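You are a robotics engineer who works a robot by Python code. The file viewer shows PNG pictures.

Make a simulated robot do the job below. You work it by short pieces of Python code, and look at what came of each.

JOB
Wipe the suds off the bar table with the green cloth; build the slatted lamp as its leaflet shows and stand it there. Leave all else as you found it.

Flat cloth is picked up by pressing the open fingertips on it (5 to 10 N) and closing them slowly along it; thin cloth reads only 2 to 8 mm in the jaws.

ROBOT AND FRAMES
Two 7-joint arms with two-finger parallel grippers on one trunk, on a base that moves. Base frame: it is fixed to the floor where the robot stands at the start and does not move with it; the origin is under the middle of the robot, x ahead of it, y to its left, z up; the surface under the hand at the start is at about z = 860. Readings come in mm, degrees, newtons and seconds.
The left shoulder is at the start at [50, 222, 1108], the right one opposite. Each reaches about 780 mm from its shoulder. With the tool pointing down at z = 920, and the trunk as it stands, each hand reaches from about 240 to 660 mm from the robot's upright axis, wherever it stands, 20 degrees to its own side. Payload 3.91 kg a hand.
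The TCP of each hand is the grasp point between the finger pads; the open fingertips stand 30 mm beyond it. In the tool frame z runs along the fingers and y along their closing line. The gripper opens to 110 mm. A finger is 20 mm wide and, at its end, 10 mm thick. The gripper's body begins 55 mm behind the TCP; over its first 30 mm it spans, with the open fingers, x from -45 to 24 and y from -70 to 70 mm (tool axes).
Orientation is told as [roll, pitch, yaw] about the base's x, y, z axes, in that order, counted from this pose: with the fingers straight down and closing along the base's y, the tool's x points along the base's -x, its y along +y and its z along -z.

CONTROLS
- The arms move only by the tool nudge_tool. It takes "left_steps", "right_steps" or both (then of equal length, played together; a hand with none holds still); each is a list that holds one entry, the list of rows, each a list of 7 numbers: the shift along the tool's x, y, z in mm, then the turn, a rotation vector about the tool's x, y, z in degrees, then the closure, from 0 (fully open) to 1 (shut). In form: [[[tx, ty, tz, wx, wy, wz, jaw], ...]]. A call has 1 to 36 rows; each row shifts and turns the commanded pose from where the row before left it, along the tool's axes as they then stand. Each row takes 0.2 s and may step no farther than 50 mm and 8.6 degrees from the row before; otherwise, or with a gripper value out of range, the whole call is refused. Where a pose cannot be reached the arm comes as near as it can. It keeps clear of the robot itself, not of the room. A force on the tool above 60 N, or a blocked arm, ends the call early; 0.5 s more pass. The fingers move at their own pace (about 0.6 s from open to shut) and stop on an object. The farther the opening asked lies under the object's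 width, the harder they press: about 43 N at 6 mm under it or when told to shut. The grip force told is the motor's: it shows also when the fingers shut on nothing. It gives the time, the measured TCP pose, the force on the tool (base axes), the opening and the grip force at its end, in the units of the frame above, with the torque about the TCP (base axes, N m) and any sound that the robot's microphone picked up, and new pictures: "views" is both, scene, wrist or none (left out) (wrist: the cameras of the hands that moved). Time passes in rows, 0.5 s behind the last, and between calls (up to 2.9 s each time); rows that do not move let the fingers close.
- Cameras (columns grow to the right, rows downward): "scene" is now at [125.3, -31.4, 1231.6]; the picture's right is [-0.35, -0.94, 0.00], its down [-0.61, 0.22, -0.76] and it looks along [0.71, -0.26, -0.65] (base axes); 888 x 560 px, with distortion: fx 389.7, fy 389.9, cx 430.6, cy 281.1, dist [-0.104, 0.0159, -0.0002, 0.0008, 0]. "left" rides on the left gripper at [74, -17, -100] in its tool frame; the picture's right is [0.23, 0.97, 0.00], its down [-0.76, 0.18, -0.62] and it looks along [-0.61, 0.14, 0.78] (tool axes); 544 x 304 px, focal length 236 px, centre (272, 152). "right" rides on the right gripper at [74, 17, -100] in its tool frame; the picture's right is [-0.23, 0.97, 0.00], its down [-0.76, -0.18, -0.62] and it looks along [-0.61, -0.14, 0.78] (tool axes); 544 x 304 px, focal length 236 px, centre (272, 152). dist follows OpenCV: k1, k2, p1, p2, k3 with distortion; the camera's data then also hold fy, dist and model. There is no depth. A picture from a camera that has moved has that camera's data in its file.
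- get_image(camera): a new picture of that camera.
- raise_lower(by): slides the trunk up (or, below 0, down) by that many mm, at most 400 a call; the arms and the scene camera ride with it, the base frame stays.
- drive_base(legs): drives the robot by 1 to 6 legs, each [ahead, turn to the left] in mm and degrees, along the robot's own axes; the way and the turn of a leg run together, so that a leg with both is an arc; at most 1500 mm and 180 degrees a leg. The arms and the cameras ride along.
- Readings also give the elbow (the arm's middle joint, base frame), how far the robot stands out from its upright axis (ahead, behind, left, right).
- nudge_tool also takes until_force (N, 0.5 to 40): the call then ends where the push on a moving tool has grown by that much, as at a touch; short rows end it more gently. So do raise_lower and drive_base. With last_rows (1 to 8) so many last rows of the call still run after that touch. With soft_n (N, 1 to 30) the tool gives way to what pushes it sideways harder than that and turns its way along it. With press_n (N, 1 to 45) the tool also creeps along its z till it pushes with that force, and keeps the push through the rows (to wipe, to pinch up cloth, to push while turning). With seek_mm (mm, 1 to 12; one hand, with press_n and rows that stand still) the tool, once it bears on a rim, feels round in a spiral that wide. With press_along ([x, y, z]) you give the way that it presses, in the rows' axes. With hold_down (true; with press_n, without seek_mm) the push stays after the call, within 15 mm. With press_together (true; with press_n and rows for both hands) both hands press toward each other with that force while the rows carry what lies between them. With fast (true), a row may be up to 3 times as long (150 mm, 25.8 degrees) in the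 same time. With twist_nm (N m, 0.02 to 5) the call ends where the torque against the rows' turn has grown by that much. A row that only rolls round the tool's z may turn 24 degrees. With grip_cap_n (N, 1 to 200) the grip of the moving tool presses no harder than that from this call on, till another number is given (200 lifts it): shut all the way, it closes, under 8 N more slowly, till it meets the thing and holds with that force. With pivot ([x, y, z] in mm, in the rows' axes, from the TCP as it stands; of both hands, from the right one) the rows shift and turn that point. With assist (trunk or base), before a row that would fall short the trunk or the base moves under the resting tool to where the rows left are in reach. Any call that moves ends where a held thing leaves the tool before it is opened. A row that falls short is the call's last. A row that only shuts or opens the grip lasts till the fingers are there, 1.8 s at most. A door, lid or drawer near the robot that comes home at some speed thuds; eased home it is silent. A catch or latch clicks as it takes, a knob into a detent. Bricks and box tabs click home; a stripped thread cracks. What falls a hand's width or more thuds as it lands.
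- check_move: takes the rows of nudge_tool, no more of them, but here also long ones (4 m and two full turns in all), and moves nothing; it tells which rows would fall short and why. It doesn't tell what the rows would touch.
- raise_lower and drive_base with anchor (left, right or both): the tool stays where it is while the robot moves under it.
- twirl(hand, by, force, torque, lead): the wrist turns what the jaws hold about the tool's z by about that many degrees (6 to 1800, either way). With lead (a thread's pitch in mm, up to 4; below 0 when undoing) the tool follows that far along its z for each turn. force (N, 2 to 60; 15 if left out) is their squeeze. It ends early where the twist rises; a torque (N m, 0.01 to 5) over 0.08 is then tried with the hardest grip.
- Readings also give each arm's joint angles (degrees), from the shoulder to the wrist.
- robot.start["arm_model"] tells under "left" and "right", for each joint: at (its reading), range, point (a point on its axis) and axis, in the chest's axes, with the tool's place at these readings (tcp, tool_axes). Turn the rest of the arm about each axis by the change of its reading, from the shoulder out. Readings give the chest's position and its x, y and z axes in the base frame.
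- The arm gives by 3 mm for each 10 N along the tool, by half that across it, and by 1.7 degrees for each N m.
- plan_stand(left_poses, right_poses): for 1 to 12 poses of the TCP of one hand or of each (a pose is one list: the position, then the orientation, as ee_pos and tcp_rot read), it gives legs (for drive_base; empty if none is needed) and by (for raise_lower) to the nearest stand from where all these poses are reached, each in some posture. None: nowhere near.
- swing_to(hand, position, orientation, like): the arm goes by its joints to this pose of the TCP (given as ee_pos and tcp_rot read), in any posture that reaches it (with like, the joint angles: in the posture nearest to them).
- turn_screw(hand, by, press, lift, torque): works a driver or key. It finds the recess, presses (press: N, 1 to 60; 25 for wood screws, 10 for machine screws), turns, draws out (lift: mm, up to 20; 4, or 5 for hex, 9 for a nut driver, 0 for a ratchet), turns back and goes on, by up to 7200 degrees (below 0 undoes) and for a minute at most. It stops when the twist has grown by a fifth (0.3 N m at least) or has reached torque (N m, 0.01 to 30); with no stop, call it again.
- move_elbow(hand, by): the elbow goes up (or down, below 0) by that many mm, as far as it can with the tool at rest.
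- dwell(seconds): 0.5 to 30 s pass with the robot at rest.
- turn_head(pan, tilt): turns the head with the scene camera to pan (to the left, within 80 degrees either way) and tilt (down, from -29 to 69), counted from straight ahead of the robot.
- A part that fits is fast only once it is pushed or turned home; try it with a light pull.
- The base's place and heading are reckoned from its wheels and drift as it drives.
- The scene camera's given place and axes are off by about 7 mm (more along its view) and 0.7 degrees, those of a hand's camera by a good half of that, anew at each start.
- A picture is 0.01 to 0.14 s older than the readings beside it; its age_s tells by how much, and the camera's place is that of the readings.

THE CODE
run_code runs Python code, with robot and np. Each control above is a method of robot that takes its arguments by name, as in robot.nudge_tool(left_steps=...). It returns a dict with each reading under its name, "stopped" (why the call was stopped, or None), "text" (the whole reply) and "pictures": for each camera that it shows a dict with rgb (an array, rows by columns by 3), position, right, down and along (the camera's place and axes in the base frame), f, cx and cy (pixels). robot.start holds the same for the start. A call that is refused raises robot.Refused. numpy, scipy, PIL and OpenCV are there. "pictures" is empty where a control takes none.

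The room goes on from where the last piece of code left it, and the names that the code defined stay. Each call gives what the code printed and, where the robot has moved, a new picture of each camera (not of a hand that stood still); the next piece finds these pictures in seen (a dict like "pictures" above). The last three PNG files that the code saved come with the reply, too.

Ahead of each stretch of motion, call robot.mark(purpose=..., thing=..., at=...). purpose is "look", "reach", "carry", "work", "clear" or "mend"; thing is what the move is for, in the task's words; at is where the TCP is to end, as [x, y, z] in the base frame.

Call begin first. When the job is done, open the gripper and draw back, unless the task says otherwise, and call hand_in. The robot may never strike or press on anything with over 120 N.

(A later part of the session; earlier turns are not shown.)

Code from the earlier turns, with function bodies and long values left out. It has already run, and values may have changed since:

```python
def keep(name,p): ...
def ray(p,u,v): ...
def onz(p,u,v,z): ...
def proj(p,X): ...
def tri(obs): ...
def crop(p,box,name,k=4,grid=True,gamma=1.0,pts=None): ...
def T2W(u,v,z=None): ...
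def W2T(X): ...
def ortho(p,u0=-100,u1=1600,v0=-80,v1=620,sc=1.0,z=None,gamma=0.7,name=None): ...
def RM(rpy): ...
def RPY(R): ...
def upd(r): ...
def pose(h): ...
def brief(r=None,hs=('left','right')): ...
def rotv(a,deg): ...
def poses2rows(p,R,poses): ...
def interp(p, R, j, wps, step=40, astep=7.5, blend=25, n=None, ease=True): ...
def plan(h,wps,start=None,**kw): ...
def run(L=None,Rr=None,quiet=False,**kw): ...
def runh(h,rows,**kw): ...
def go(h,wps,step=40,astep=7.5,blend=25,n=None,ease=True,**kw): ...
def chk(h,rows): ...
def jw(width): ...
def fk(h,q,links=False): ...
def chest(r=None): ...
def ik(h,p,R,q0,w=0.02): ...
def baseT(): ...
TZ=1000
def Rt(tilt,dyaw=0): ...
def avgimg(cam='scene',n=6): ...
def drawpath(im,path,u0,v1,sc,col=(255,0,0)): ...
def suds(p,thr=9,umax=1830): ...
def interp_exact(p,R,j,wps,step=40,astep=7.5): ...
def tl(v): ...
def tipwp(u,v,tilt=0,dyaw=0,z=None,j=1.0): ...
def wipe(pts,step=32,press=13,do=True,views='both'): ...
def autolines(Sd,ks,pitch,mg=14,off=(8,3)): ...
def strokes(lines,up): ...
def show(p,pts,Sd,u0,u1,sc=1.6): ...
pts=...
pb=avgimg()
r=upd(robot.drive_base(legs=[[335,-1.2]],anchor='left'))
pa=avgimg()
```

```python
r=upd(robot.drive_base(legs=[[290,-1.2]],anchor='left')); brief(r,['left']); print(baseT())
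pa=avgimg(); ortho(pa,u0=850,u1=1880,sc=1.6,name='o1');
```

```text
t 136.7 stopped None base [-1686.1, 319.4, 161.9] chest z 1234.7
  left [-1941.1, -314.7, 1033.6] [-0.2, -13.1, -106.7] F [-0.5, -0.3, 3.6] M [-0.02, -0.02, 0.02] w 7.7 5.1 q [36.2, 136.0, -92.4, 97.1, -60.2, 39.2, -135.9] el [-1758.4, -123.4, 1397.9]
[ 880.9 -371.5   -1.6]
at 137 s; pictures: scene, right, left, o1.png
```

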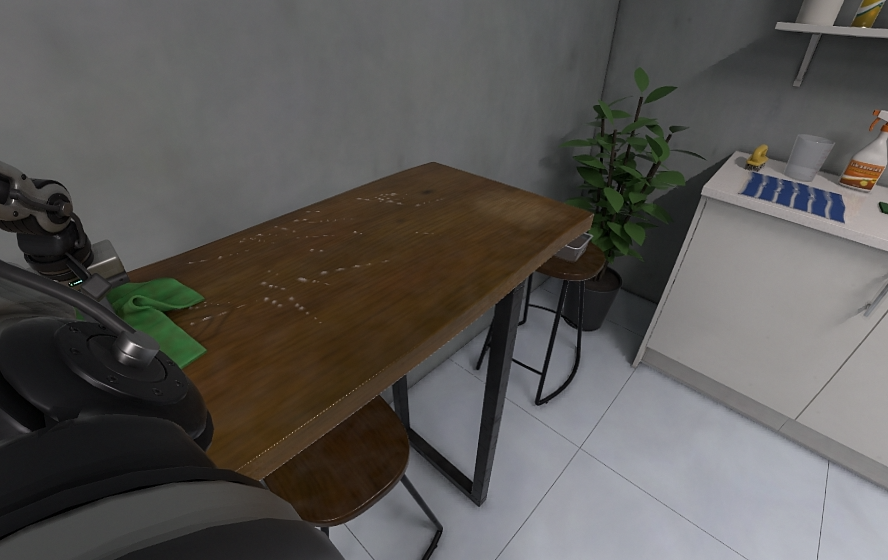

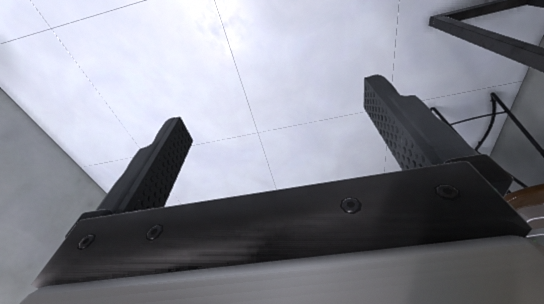

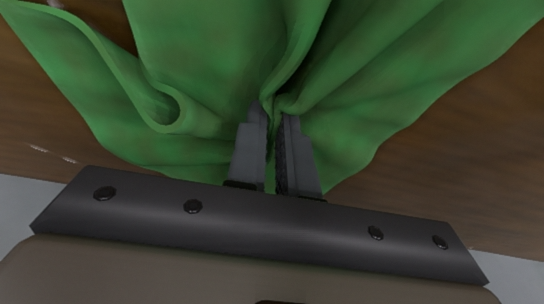

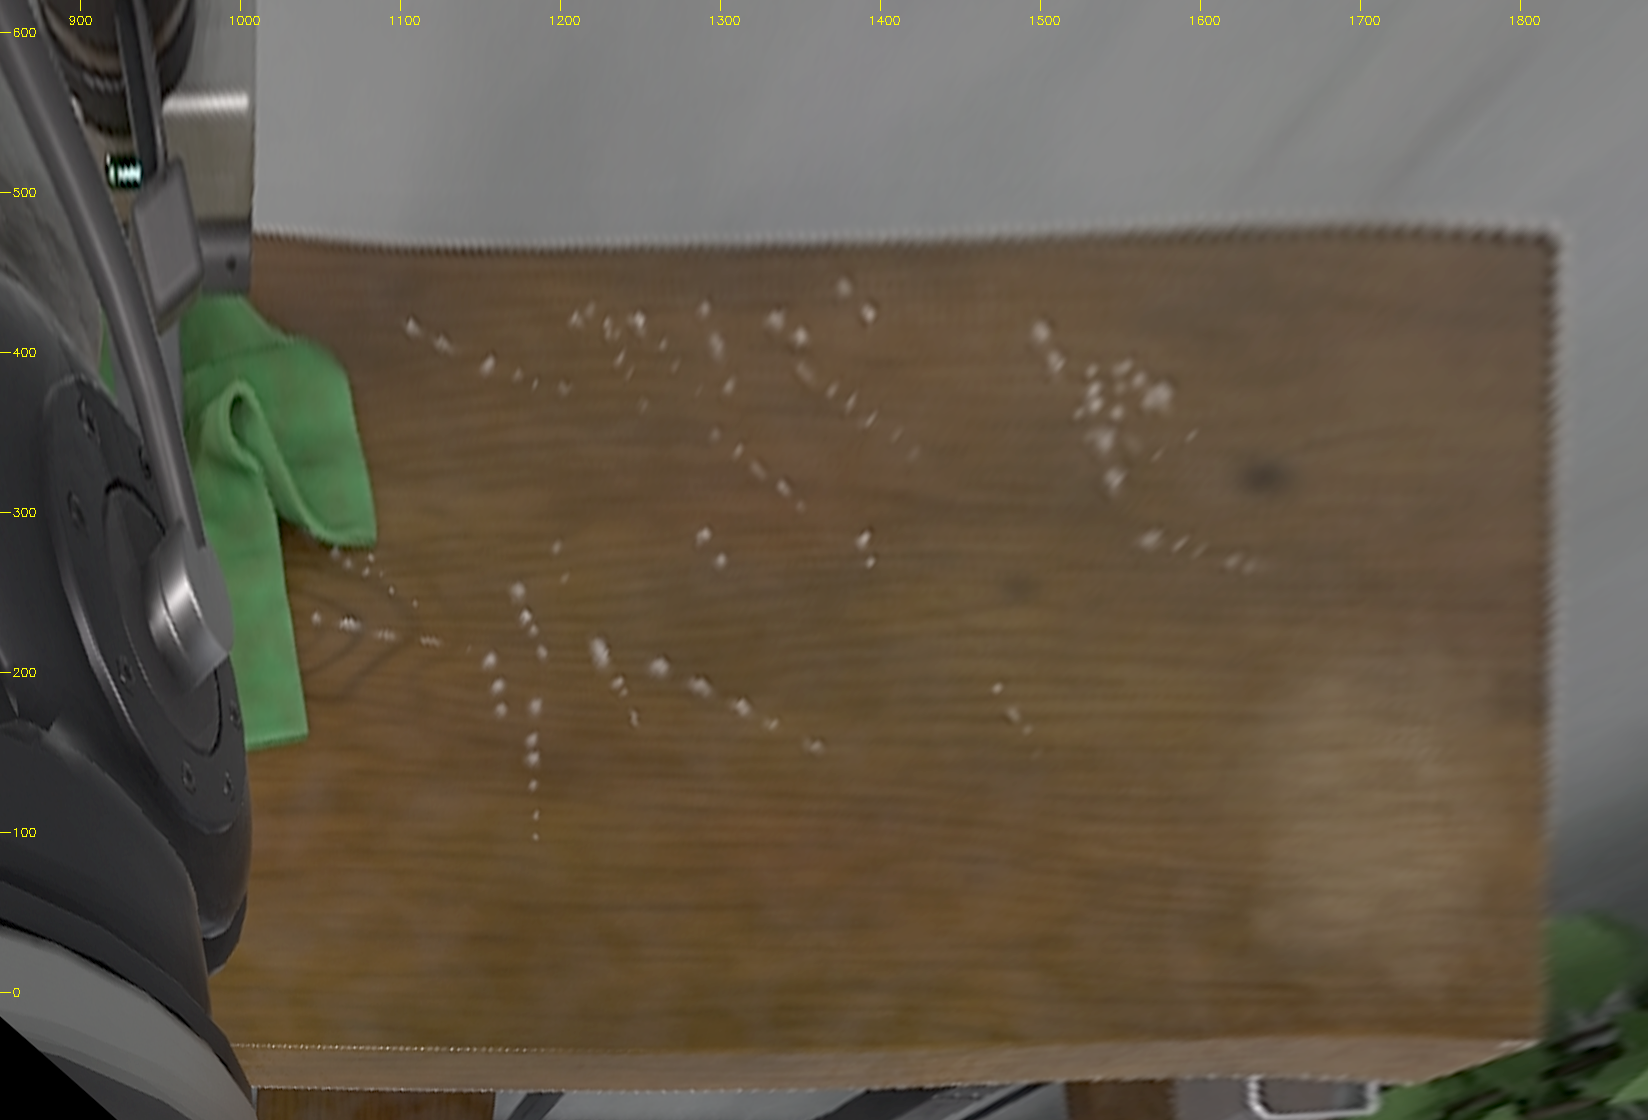

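```python
pts=[(925,350),(927,384),(952,368),(950,335),(982,335),(965,365),(940,430),(988,428),(1012,392),(1040,393),(1028,352),(1045,310),(1030,290),(1062,285),(1100,245),(1036,235),(1110,221),(1147,208),(1155,175),(1176,178),(1177,92),(1240,172),(1353,153),(1253,204),(1216,215),(1180,212),(1165,252),(1190,280),(1098,420),(1147,395),(1196,380),(1203,425)]
r=wipe(pts,step=25,press=17)
pb=avgimg(); ortho(pb,u0=850,u1=1880,sc=1.6,name='o2');
```

```text
85 rows; dz 0.7 worst 0.03 [ -51.1  104.4  -95.9   39.1  -75.6   39.1 -146.6] [ 42.4 135.2  17.1 116.6 -54.7  68.2 -80.7]
t 155.1 stopped None base [-1686.1, 319.4, 161.9] chest z 1235.4
  left [-2219.2, -343.7, 1033.0] [-0.2, -20.6, -106.6] F [3.0, 3.7, 14.5] M [0.11, -0.07, 0.02] w 5.7 42.8 q [44.0, 75.2, -19.4, 36.3, -131.3, 81.3, -135.1] el [-1957.2, -123.9, 1187.9]
  >> left joints allow a turn about the tool's z of: [40.0, -310.0]
[1203.8  426.2 1004.9]
at 155 s; pictures: scene, left, o2.png
```

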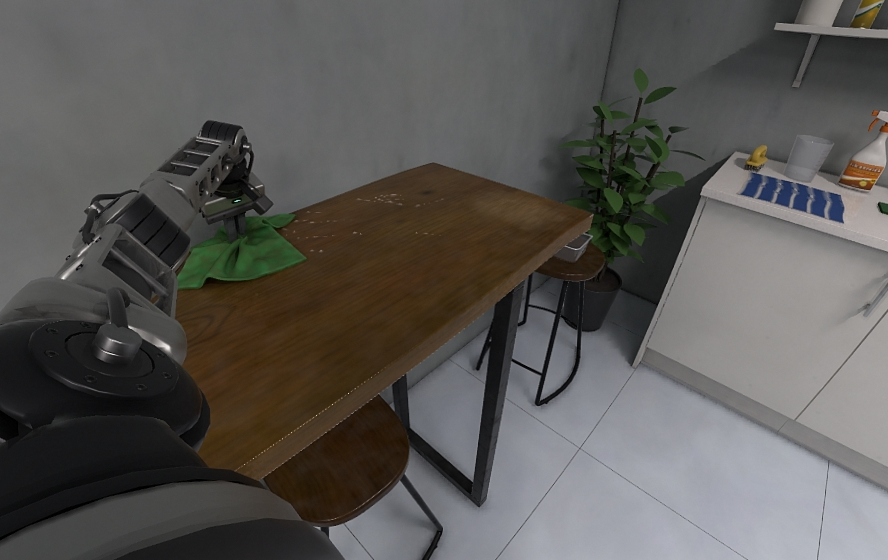

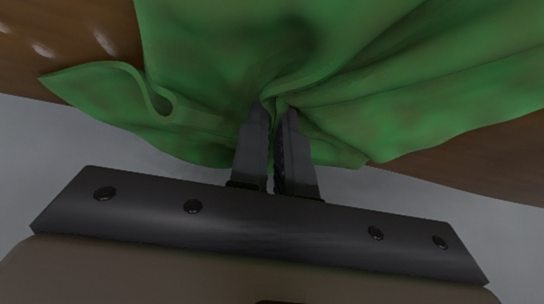

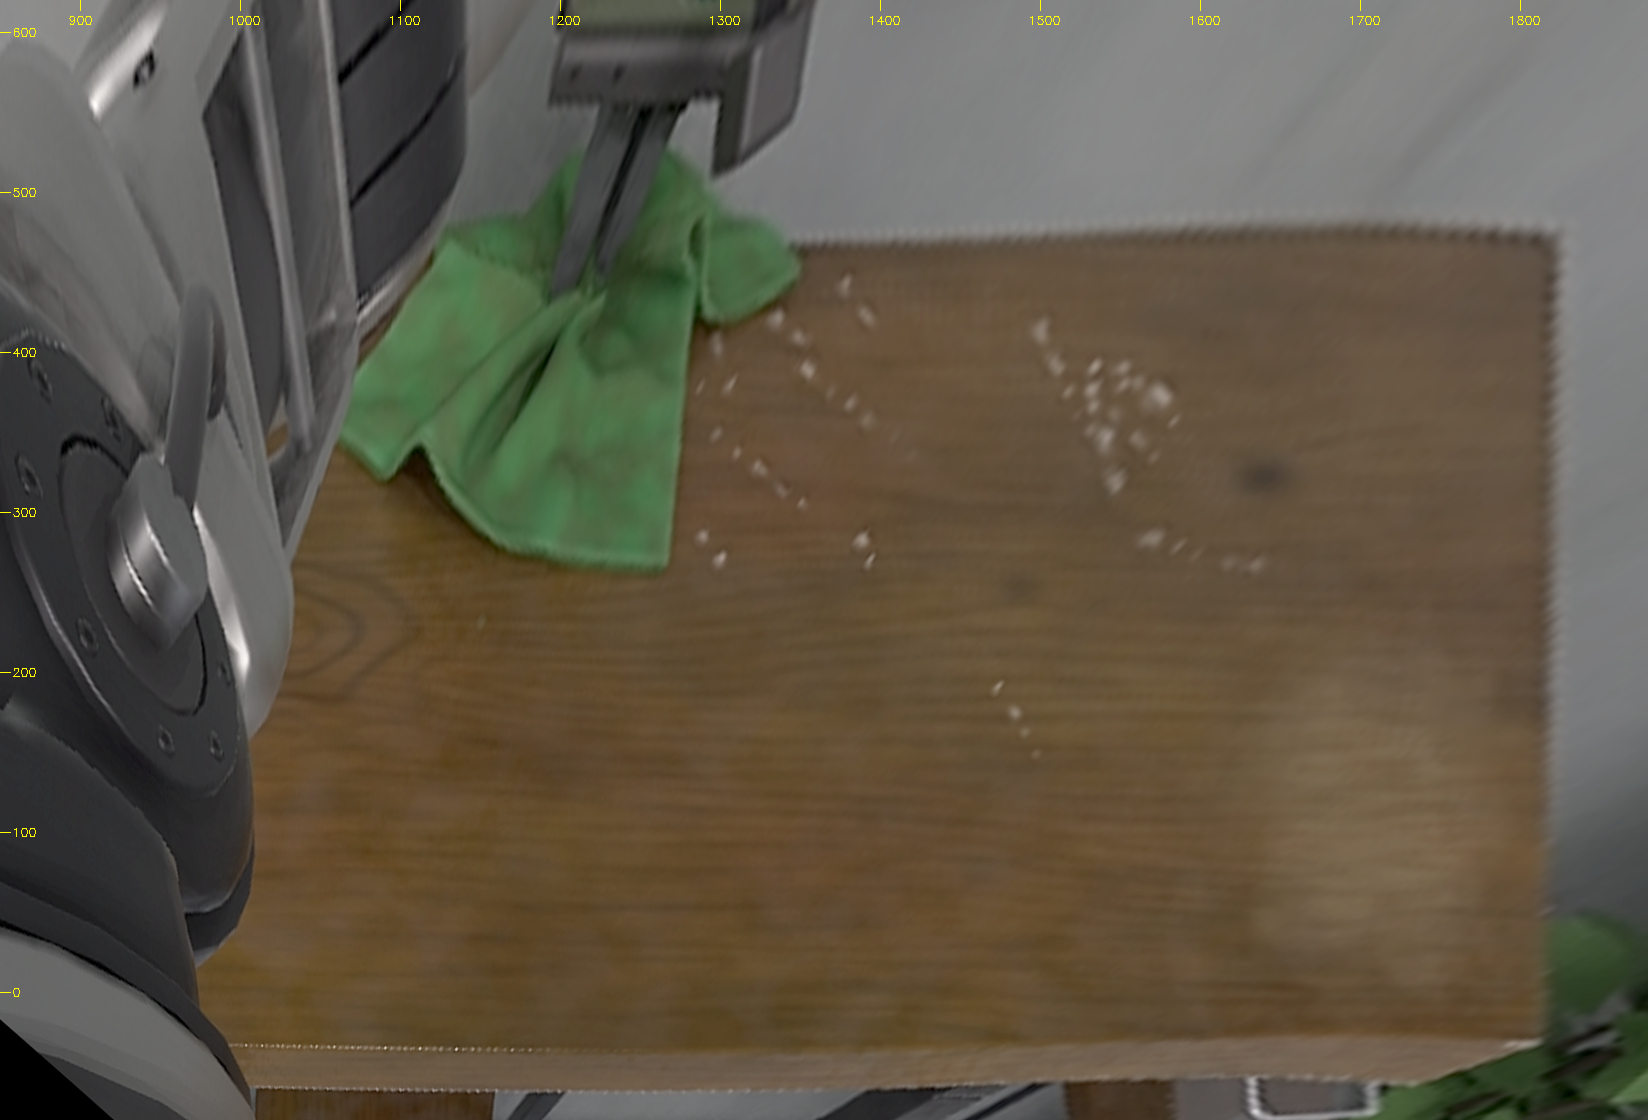

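```python
r=upd(robot.drive_base(legs=[[320,0.4]],anchor='left')); brief(r,['left']); print(baseT())
pa=avgimg(); ortho(pa,u0=1100,u1=1880,sc=2,v0=-60,v1=520,name='o1');
```

```text
t 156.6 stopped None base [-1714.4, 327.1, 161.9] chest z 1233.9
  left [-2218.9, -342.7, 1032.1] [0.0, -21.0, -106.5] F [0.2, 2.6, 12.9] M [0.1, 0.0, 0.01] w 5.7 43.4 q [21.7, 83.7, -14.3, 44.4, -115.0, 77.2, -130.4] el [-1950.8, -138.9, 1208.7]
  >> cut short: leg 1
[ 910.2 -370.9   -1.6]
at 157 s; pictures: scene, right, o1.png
```

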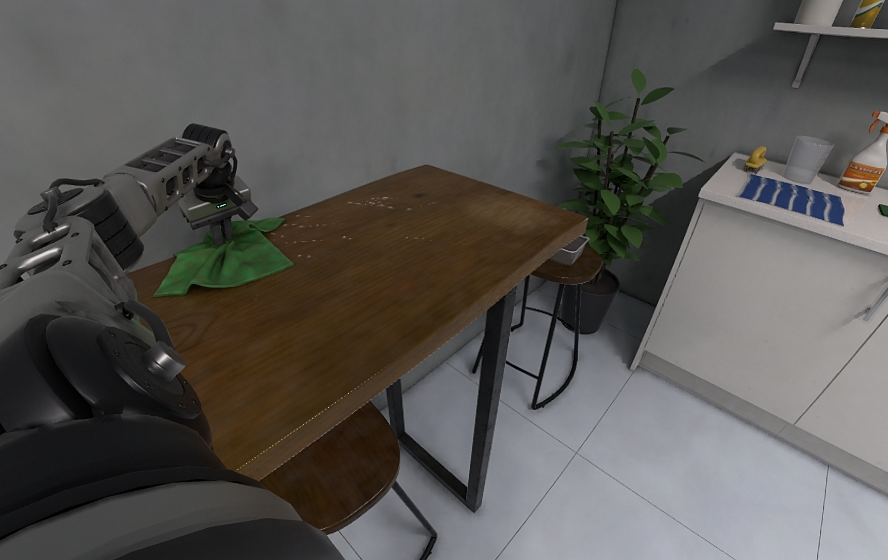

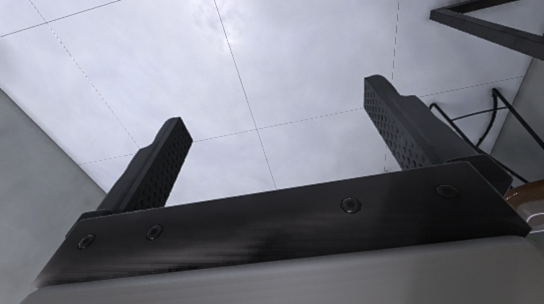

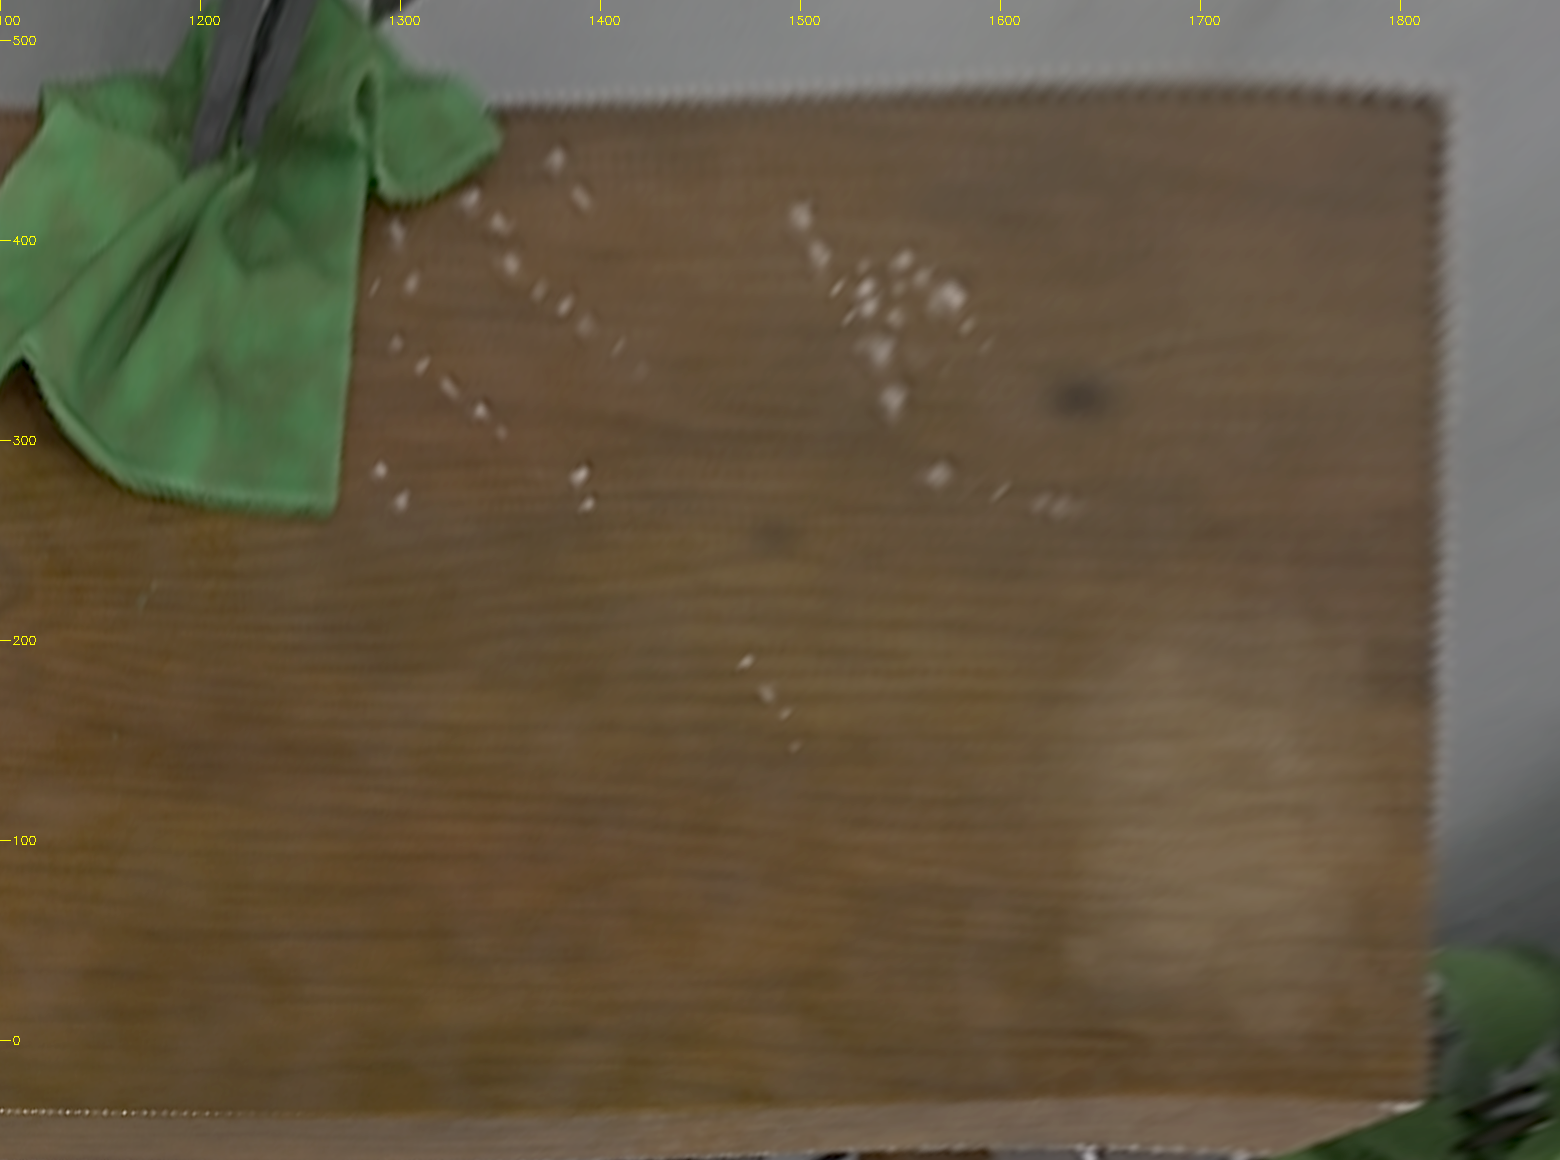

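```python
robot.mark(purpose='work',thing='wipe the suds with the green cloth',at=T2W(1495,420,1032).tolist())
r=upd(robot.drive_base(legs=[[290,0]])); brief(r,['left']); print(baseT(),W2T(r['left_ee_pos']+30*pose('left')[1][:,2]))
pa=avgimg(); ortho(pa,u0=1100,u1=1880,sc=2,v0=-60,v1=520,name='o1');
```

```text
t 158.9 stopped None base [-1989.4, 417.7, 161.6] chest z 1234.4
  left [-2499.3, -254.5, 1034.4] [-0.3, -20.9, -106.5] F [0.2, 0.1, 4.1] M [0.05, 0.02, 0.06] w 5.7 43.7 q [21.0, 84.1, -14.3, 44.8, -114.4, 76.9, -130.1] el [-2225.4, -50.0, 1208.8]
[1199.6 -379.6   -1.9] [1497.8  420.4 1006.4]
at 159 s; pictures: scene, right, left, o1.png
```

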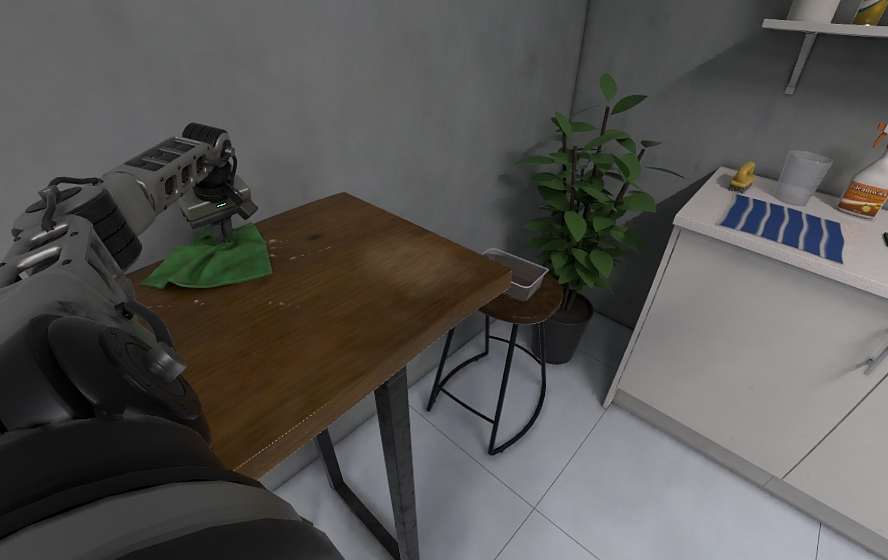

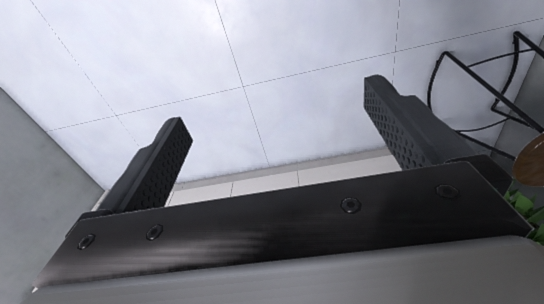

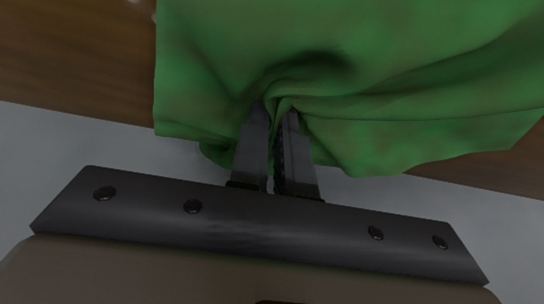

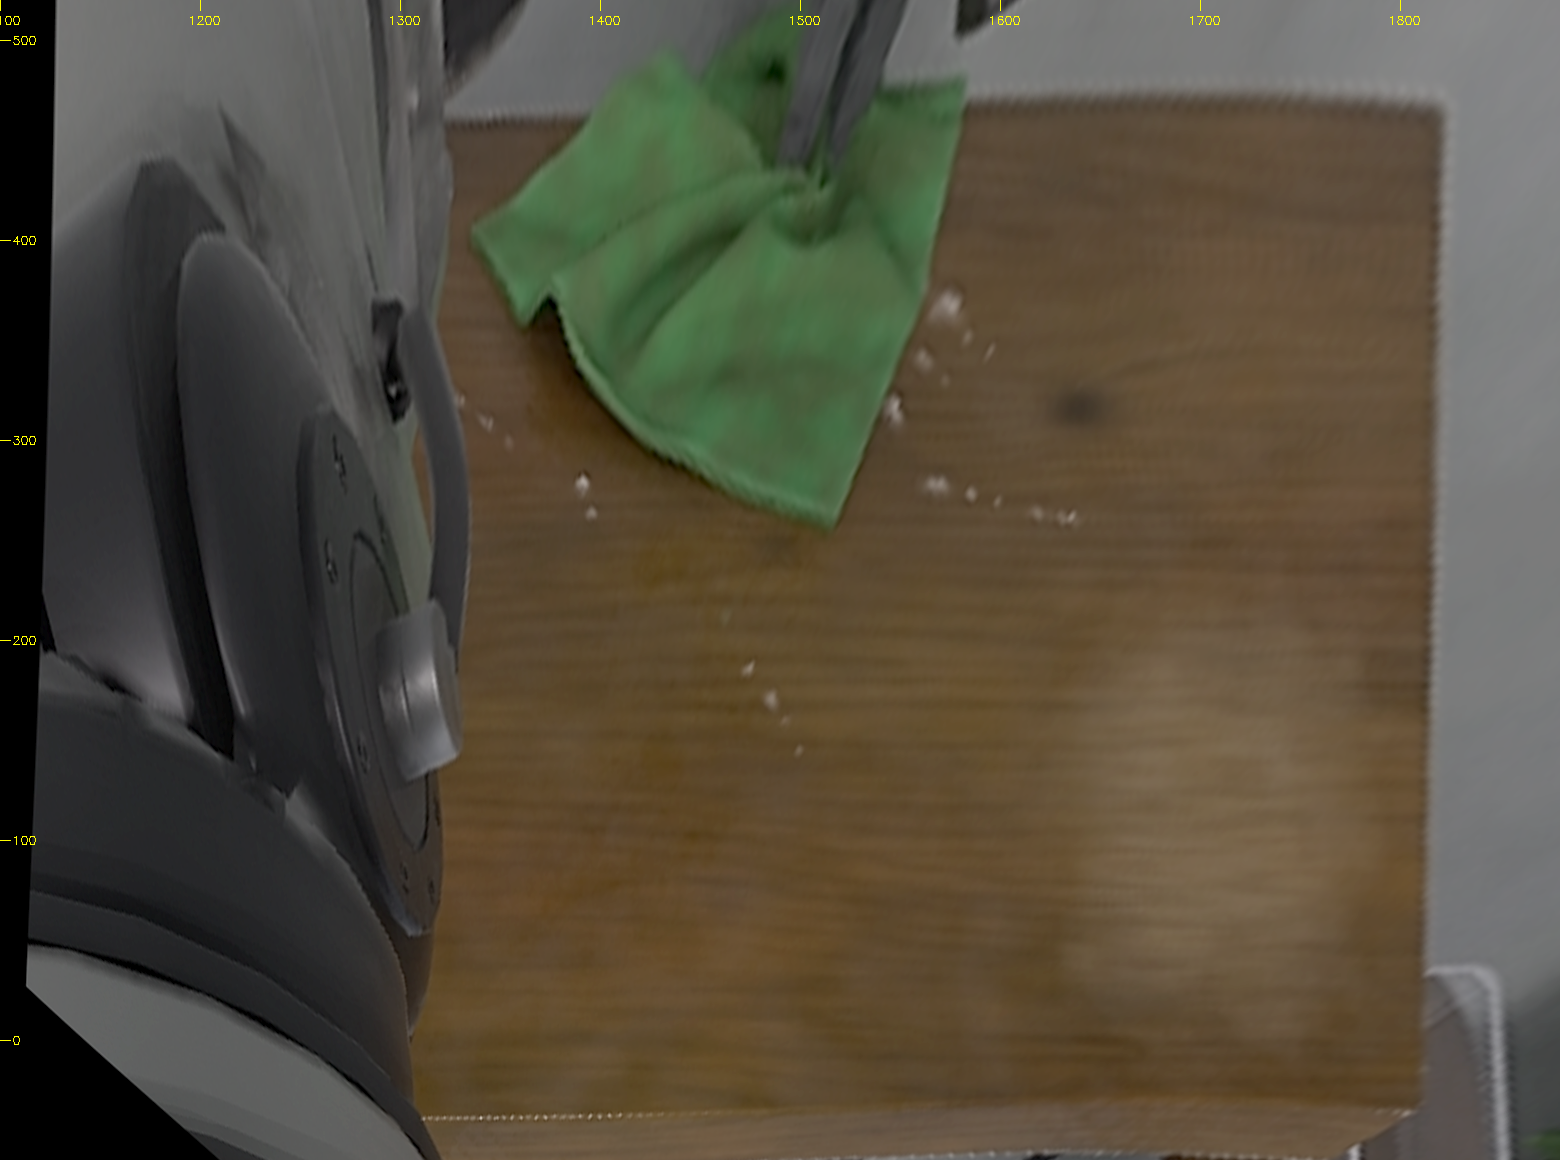

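```python
pts=[(1491,408),(1518,368),(1548,388),(1586,350),(1558,338),(1528,352),(1540,312),(1562,278),(1632,262),(1493,143),(1456,212),(1388,263),(1384,282),(1415,333),(1386,357),(1348,388),(1386,422),(1370,442),(1338,412),(1284,428),(1293,400),(1297,376),(1288,348),(1345,301),(1295,267),(1282,285),(1245,368),(1232,394),(1264,394),(1242,422),(1203,422)]
r=wipe(pts,step=25,press=17)
pb=avgimg(); ortho(pb,u0=1100,u1=1880,sc=2,v0=-60,v1=520,name='o1');
```

```text
77 rows; dz 2.3 worst 0.03 [  15.3   67.5 -101.    41.1 -131.2   47.7 -151.4] [ 59.3 136.7 -21.  106.8 -67.4  97.4 -88. ]
t 175.9 stopped None base [-1989.9, 417.8, 161.6] chest z 1233.5
  left [-2220.6, -346.2, 1033.5] [-0.4, -21.0, -106.4] F [-3.1, 0.3, 11.5] M [0.01, 0.1, 0.01] w 5.7 42.9 q [50.1, 125.8, -103.3, 66.0, -53.8, 42.0, -157.3] el [-2067.9, -58.1, 1333.8]
  >> left joints allow a turn about the tool's z of: [20.0, -360.0]
[1204.5  429.2 1005.5]
at 177 s; pictures: scene, left, o1.png
```

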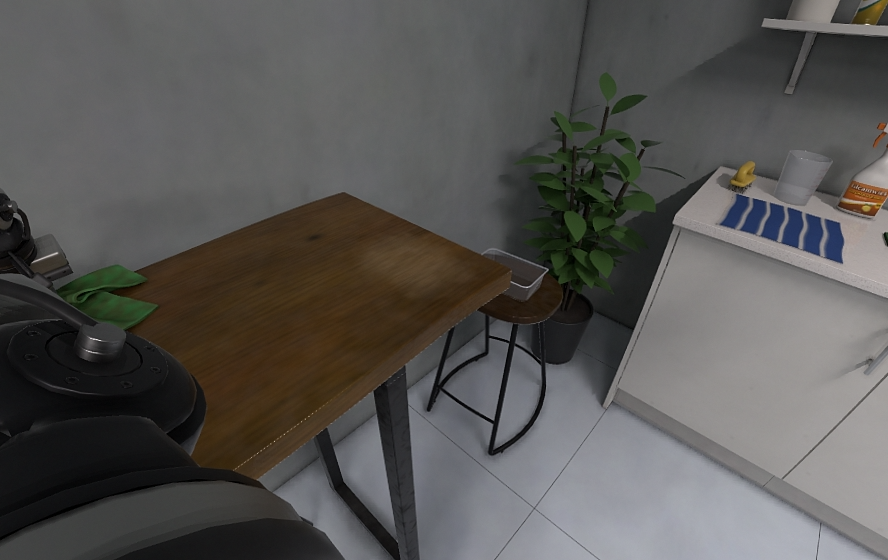

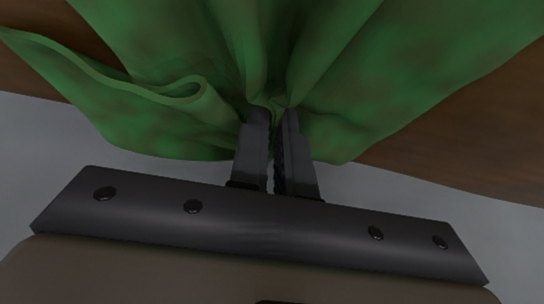

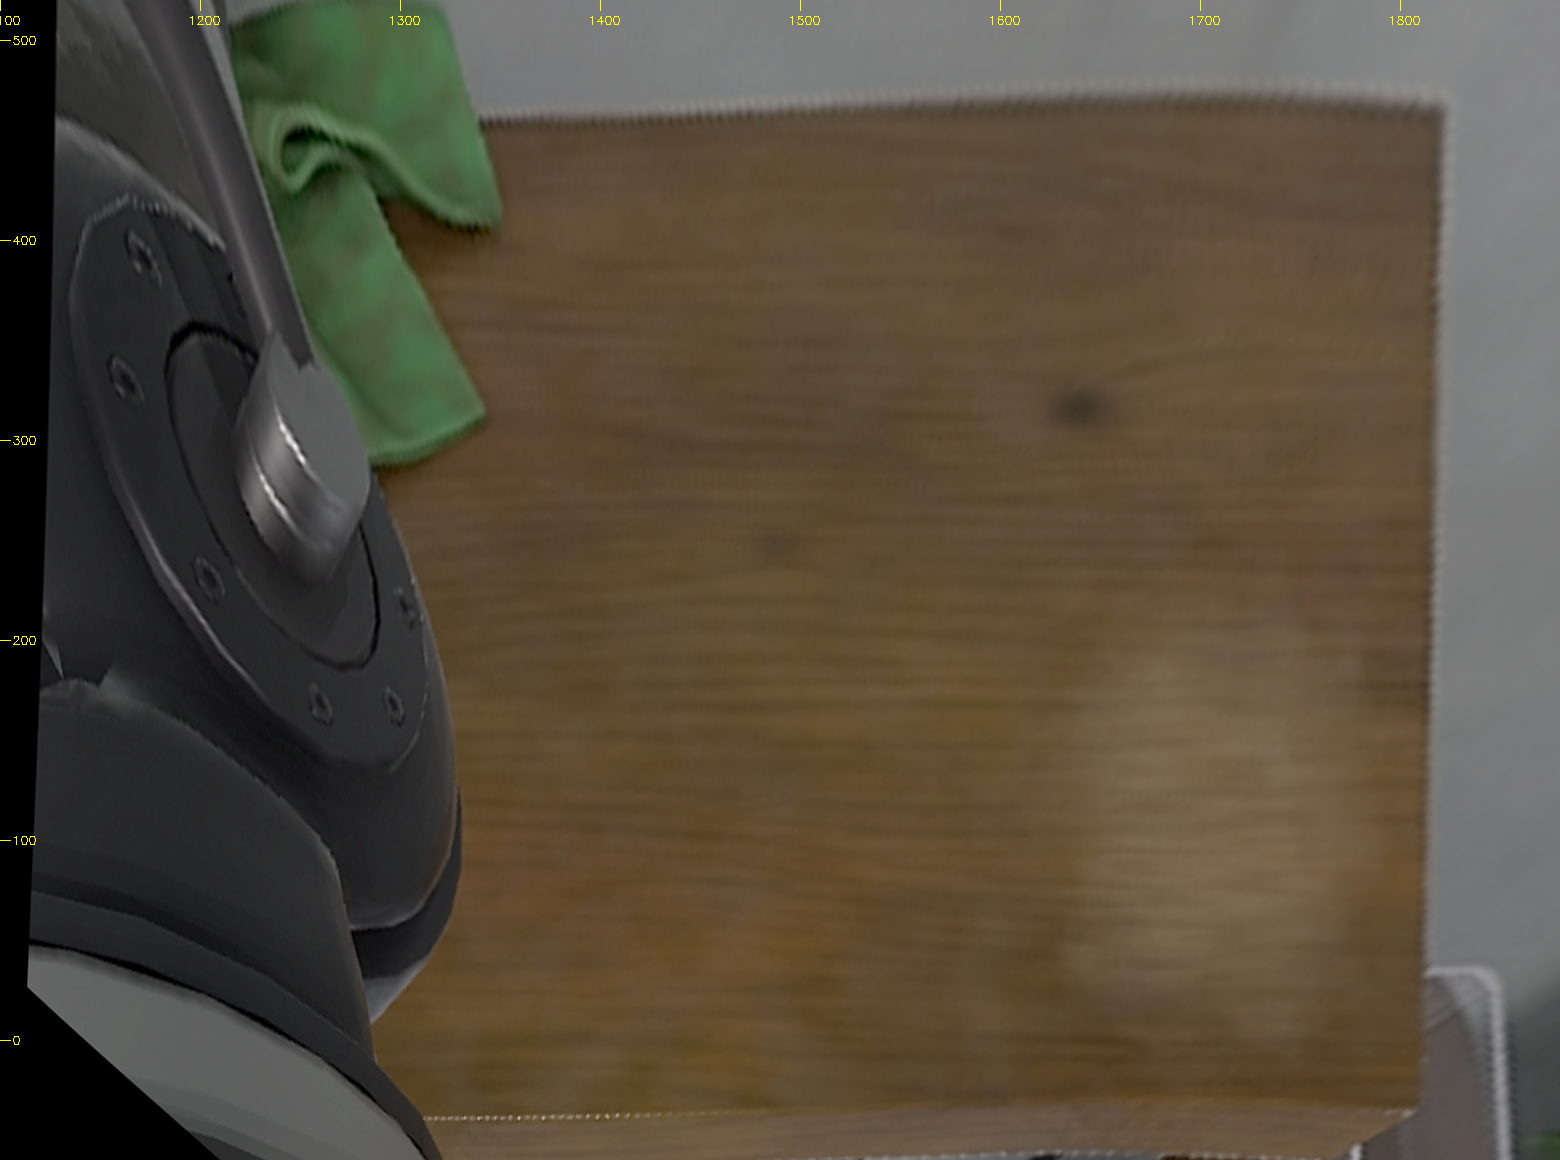

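```python
robot.mark(purpose='work',thing='wipe the suds with the green cloth',at=T2W(820,430,1032).tolist())
r=upd(robot.drive_base(legs=[[-380,0]])); brief(r,['left']); print(baseT(),W2T(r['left_ee_pos']+30*pose('left')[1][:,2]))
pa=avgimg(n=10); Sd=suds(pa,4.5); print(Sd[(Sd[:,1]>40)&(Sd[:,1]<455)][:60])
ortho(pa,u0=800,u1=1600,sc=2,v0=-60,v1=520,name='o1');
```

```text
t 179.1 stopped None base [-1623.4, 298.3, 161.5] chest z 1234.9
  left [-1856.4, -462.3, 1034.4] [0.0, -21.0, -106.7] F [-0.1, 0.0, 10.8] M [-0.01, 0.05, 0.0] w 5.7 42.6 q [49.9, 125.8, -103.4, 66.0, -54.0, 42.1, -157.2] el [-1704.3, -172.4, 1332.7]
[ 814.8 -369.1   -2. ] [ 822.2  437.1 1006.4]
[[1623.9  305.8    5. ]
 [1615.5  305.     5. ]
 [1617.2  303.2    5. ]
 [1743.8  152.9    5. ]
 [1745.6  151.1    6. ]
 [1747.3  149.3    5. ]
 [1749.1  147.5    5. ]
 [1750.9  145.7    5. ]
 [1738.2  149.4    6. ]
 [1739.9  147.6    6. ]
 [1741.7  145.8    6. ]
 [1743.4  144.1    5. ]
 [1745.2  142.3    6. ]
 [1747.   140.5    7. ]
 [1748.8  138.7    7. ]
 [1750.5  136.9    7. ]
 [1752.3  135.1    7. ]
 [1754.1  133.3    6. ]
 [1755.9  131.5    5. ]
 [1689.2  190.3    5. ]
 [1690.9  188.5    6. ]
 [1692.6  186.7    5. ]
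 [1729.1  149.5    5. ]
 [1730.8  147.7    5. ]
 [1744.9  133.5    6. ]
 [1746.7  131.7    7. ]
 [1748.4  129.9    7. ]
 [1685.7  184.8    5. ]
 [1687.4  183.1    5. ]
 [1721.9  147.8    5. ]
 [1688.9  163.7    6. ]
 [1690.6  161.9    5. ]
 [1678.7  165.4    6. ]
 [1680.4  163.7    6. ]
 [1682.1  162.     5. ]
 [1682.   144.8    6. ]
 [1683.7  143.1    7. ]
 [1685.3  141.4    5. ]
 [1645.5  173.9    5. ]
 [1675.3  143.2    5. ]
 [1677.   141.5    5. ]
 [1678.6  139.8    5. ]
 [1687.   131.2    5. ]
 [1688.7  129.5    6. ]
 [1650.6  160.3    5. ]
 [1678.6  131.4    6. ]
 [1680.3  129.7    8. ]
 [1681.9  128.     6. ]
 [1737.6   71.5    5. ]
 [1739.3   69.8    6. ]
 [1741.    68.1    5. ]
 [1754.8   54.2    5. ]
 [1660.5  141.7    5. ]
 [1672.   129.9    6. ]
 [1673.7  128.2    6. ]
 [1728.9   72.     5. ]
 [1730.6   70.3    7. ]
 [1732.3   68.6    6. ]
 [1734.    66.9    5. ]
 [1735.7   65.2    5. ]]
at 180 s; pictures: scene, right, left, o1.png
```

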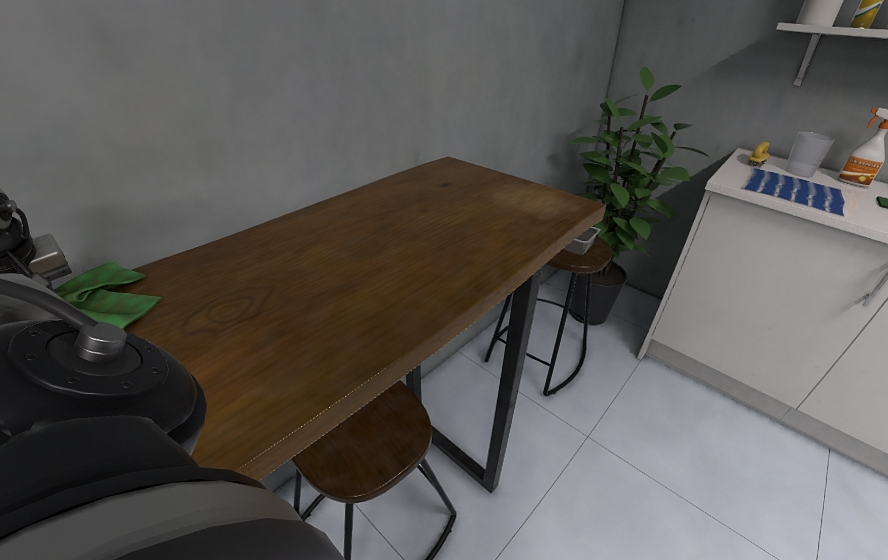

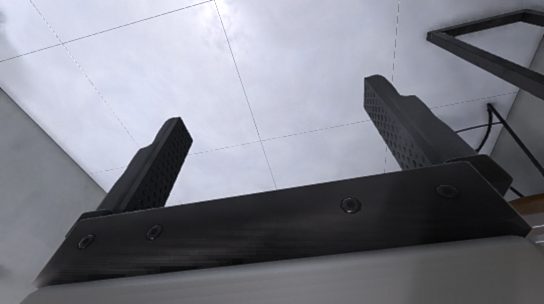

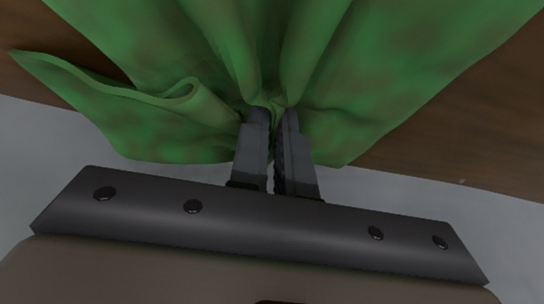

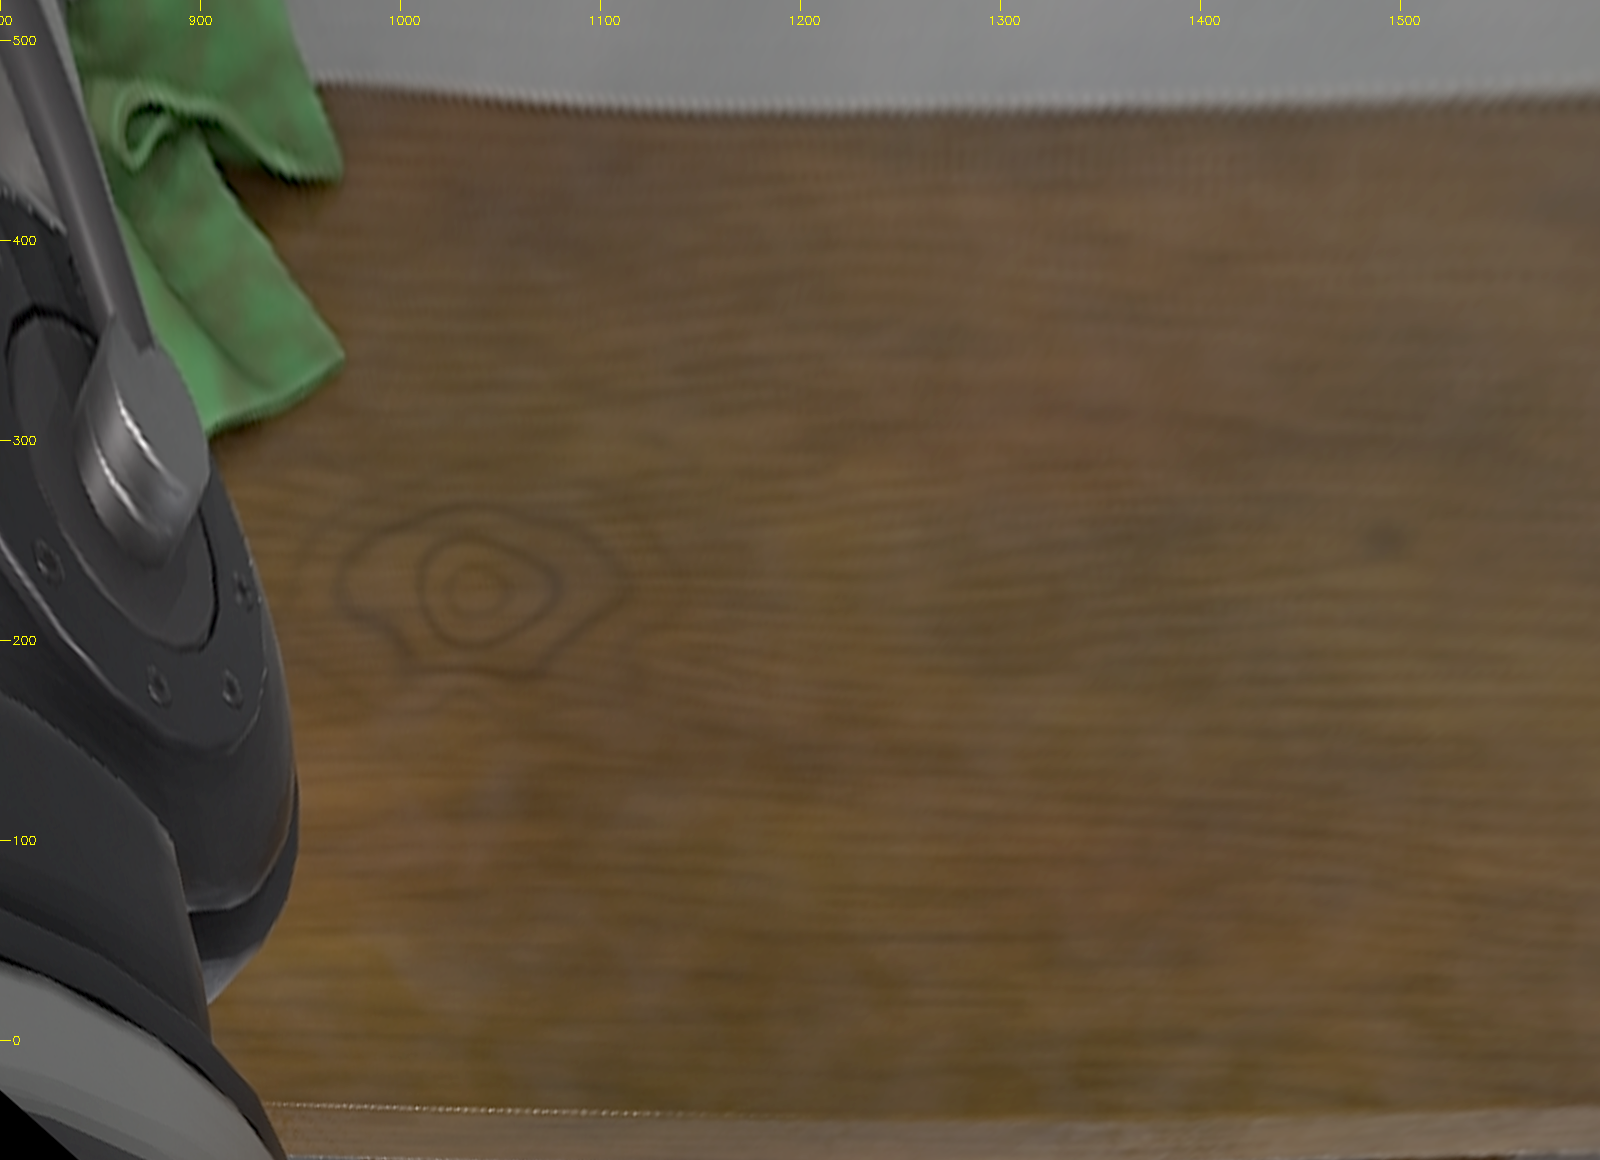

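```python
pl=avgimg('left',4); print(W2T(onz(pl,462,182,TZ)))
robot.mark(purpose='work',thing='wipe the suds with the green cloth',at=T2W(430,430,1032).tolist())
r=upd(robot.drive_base(legs=[[-390,1.0]])); brief(r,['left']); print(baseT(),W2T(r['left_ee_pos']+30*pose('left')[1][:,2]))
pa=avgimg(n=10); Sd=suds(pa,4.5); print(Sd[(Sd[:,1]>40)&(Sd[:,0]<1200)][:60])
ortho(pa,u0=400,u1=1200,sc=2,v0=-60,v1=520,name='o1');
pl=avgimg('left',6); crop(pl,(0,0,544,304),'c1',3,gamma=0.6);
```

```text
[ 638.2  482.4 1000. ]
t 183.0 stopped None base [-1250.9, 176.3, 162.4] chest z 1233.8
  left [-1471.6, -588.7, 1033.9] [0.0, -21.0, -105.9] F [1.0, 0.0, 3.0] M [0.01, 0.01, 0.01] w 5.7 42.9 q [49.8, 125.9, -103.3, 66.0, -54.0, 42.1, -157.2] el [-1321.3, -296.1, 1335.6]
[ 423.  -357.9   -1.1] [ 417.2  449.  1005.9]
[[1182.9  355.7    5. ]
 [1184.7  353.9    5. ]
 [1074.1  388.5    5. ]
 [1075.7  386.8    5. ]
 [1183.   256.8    5. ]
 [ 988.1  430.2    5. ]
 [1094.1  316.3    5. ]
 [1095.7  314.7    5. ]
 [1070.5  278.6    5. ]
 [1060.   225.2    5. ]
 [1062.9  222.2    5. ]
 [1055.2  223.5    5. ]
 [1056.6  221.9    5. ]
 [1021.   239.2    5. ]
 [ 970.9  285.5    5. ]
 [1015.   238.9    6. ]
 [1030.7  222.5    5. ]
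 [1125.2  124.6    5. ]
 [1126.6  123.1    5. ]
 [1128.1  121.6    5. ]
 [ 963.8  286.6    5. ]
 [ 965.2  285.     5. ]
 [ 966.7  283.5    5. ]
 [1118.7  124.8    5. ]
 [1120.1  123.3    6. ]
 [1121.6  121.8    5. ]
 [1123.   120.3    5. ]
 [ 959.6  284.6    5. ]
 [1113.7  123.5    5. ]
 [1116.6  120.6    5. ]
 [1001.5  227.5    5. ]
 [1031.6  183.5    5. ]
 [ 974.8  237.     5. ]
 [1024.4  184.9    5. ]
 [ 951.5  237.3    5. ]
 [ 867.8  314.4    6. ]
 [1111.2   48.3    5. ]
 [ 814.3  315.     5. ]
 [ 841.5  264.8    6. ]
 [ 842.8  263.4    5. ]
 [ 634.3  475.7   12. ]
 [ 635.7  474.1   23. ]
 [ 637.2  472.6   17. ]
 [ 638.6  471.     7. ]
 [ 633.1  471.6    7. ]
 [ 826.5  265.2    5. ]
 [ 996.7   52.9    6. ]
 [ 991.7   53.3    5. ]
 [ 994.1   50.8    5. ]
 [ 977.    54.7    5. ]
 [ 564.2  460.    18. ]
 [ 852.4  123.7    5. ]
 [ 844.1  124.1    5. ]
 [ 845.3  122.9    5. ]
 [ 567.6  366.3   21. ]
 [ 568.9  365.    23. ]
 [ 570.2  363.7   24. ]
 [ 568.1  361.9   22. ]
 [ 556.1  275.2    5. ]
 [ 509.6  293.     5. ]]
at 183 s; pictures: scene, right, left, o1.png, c1.png
```

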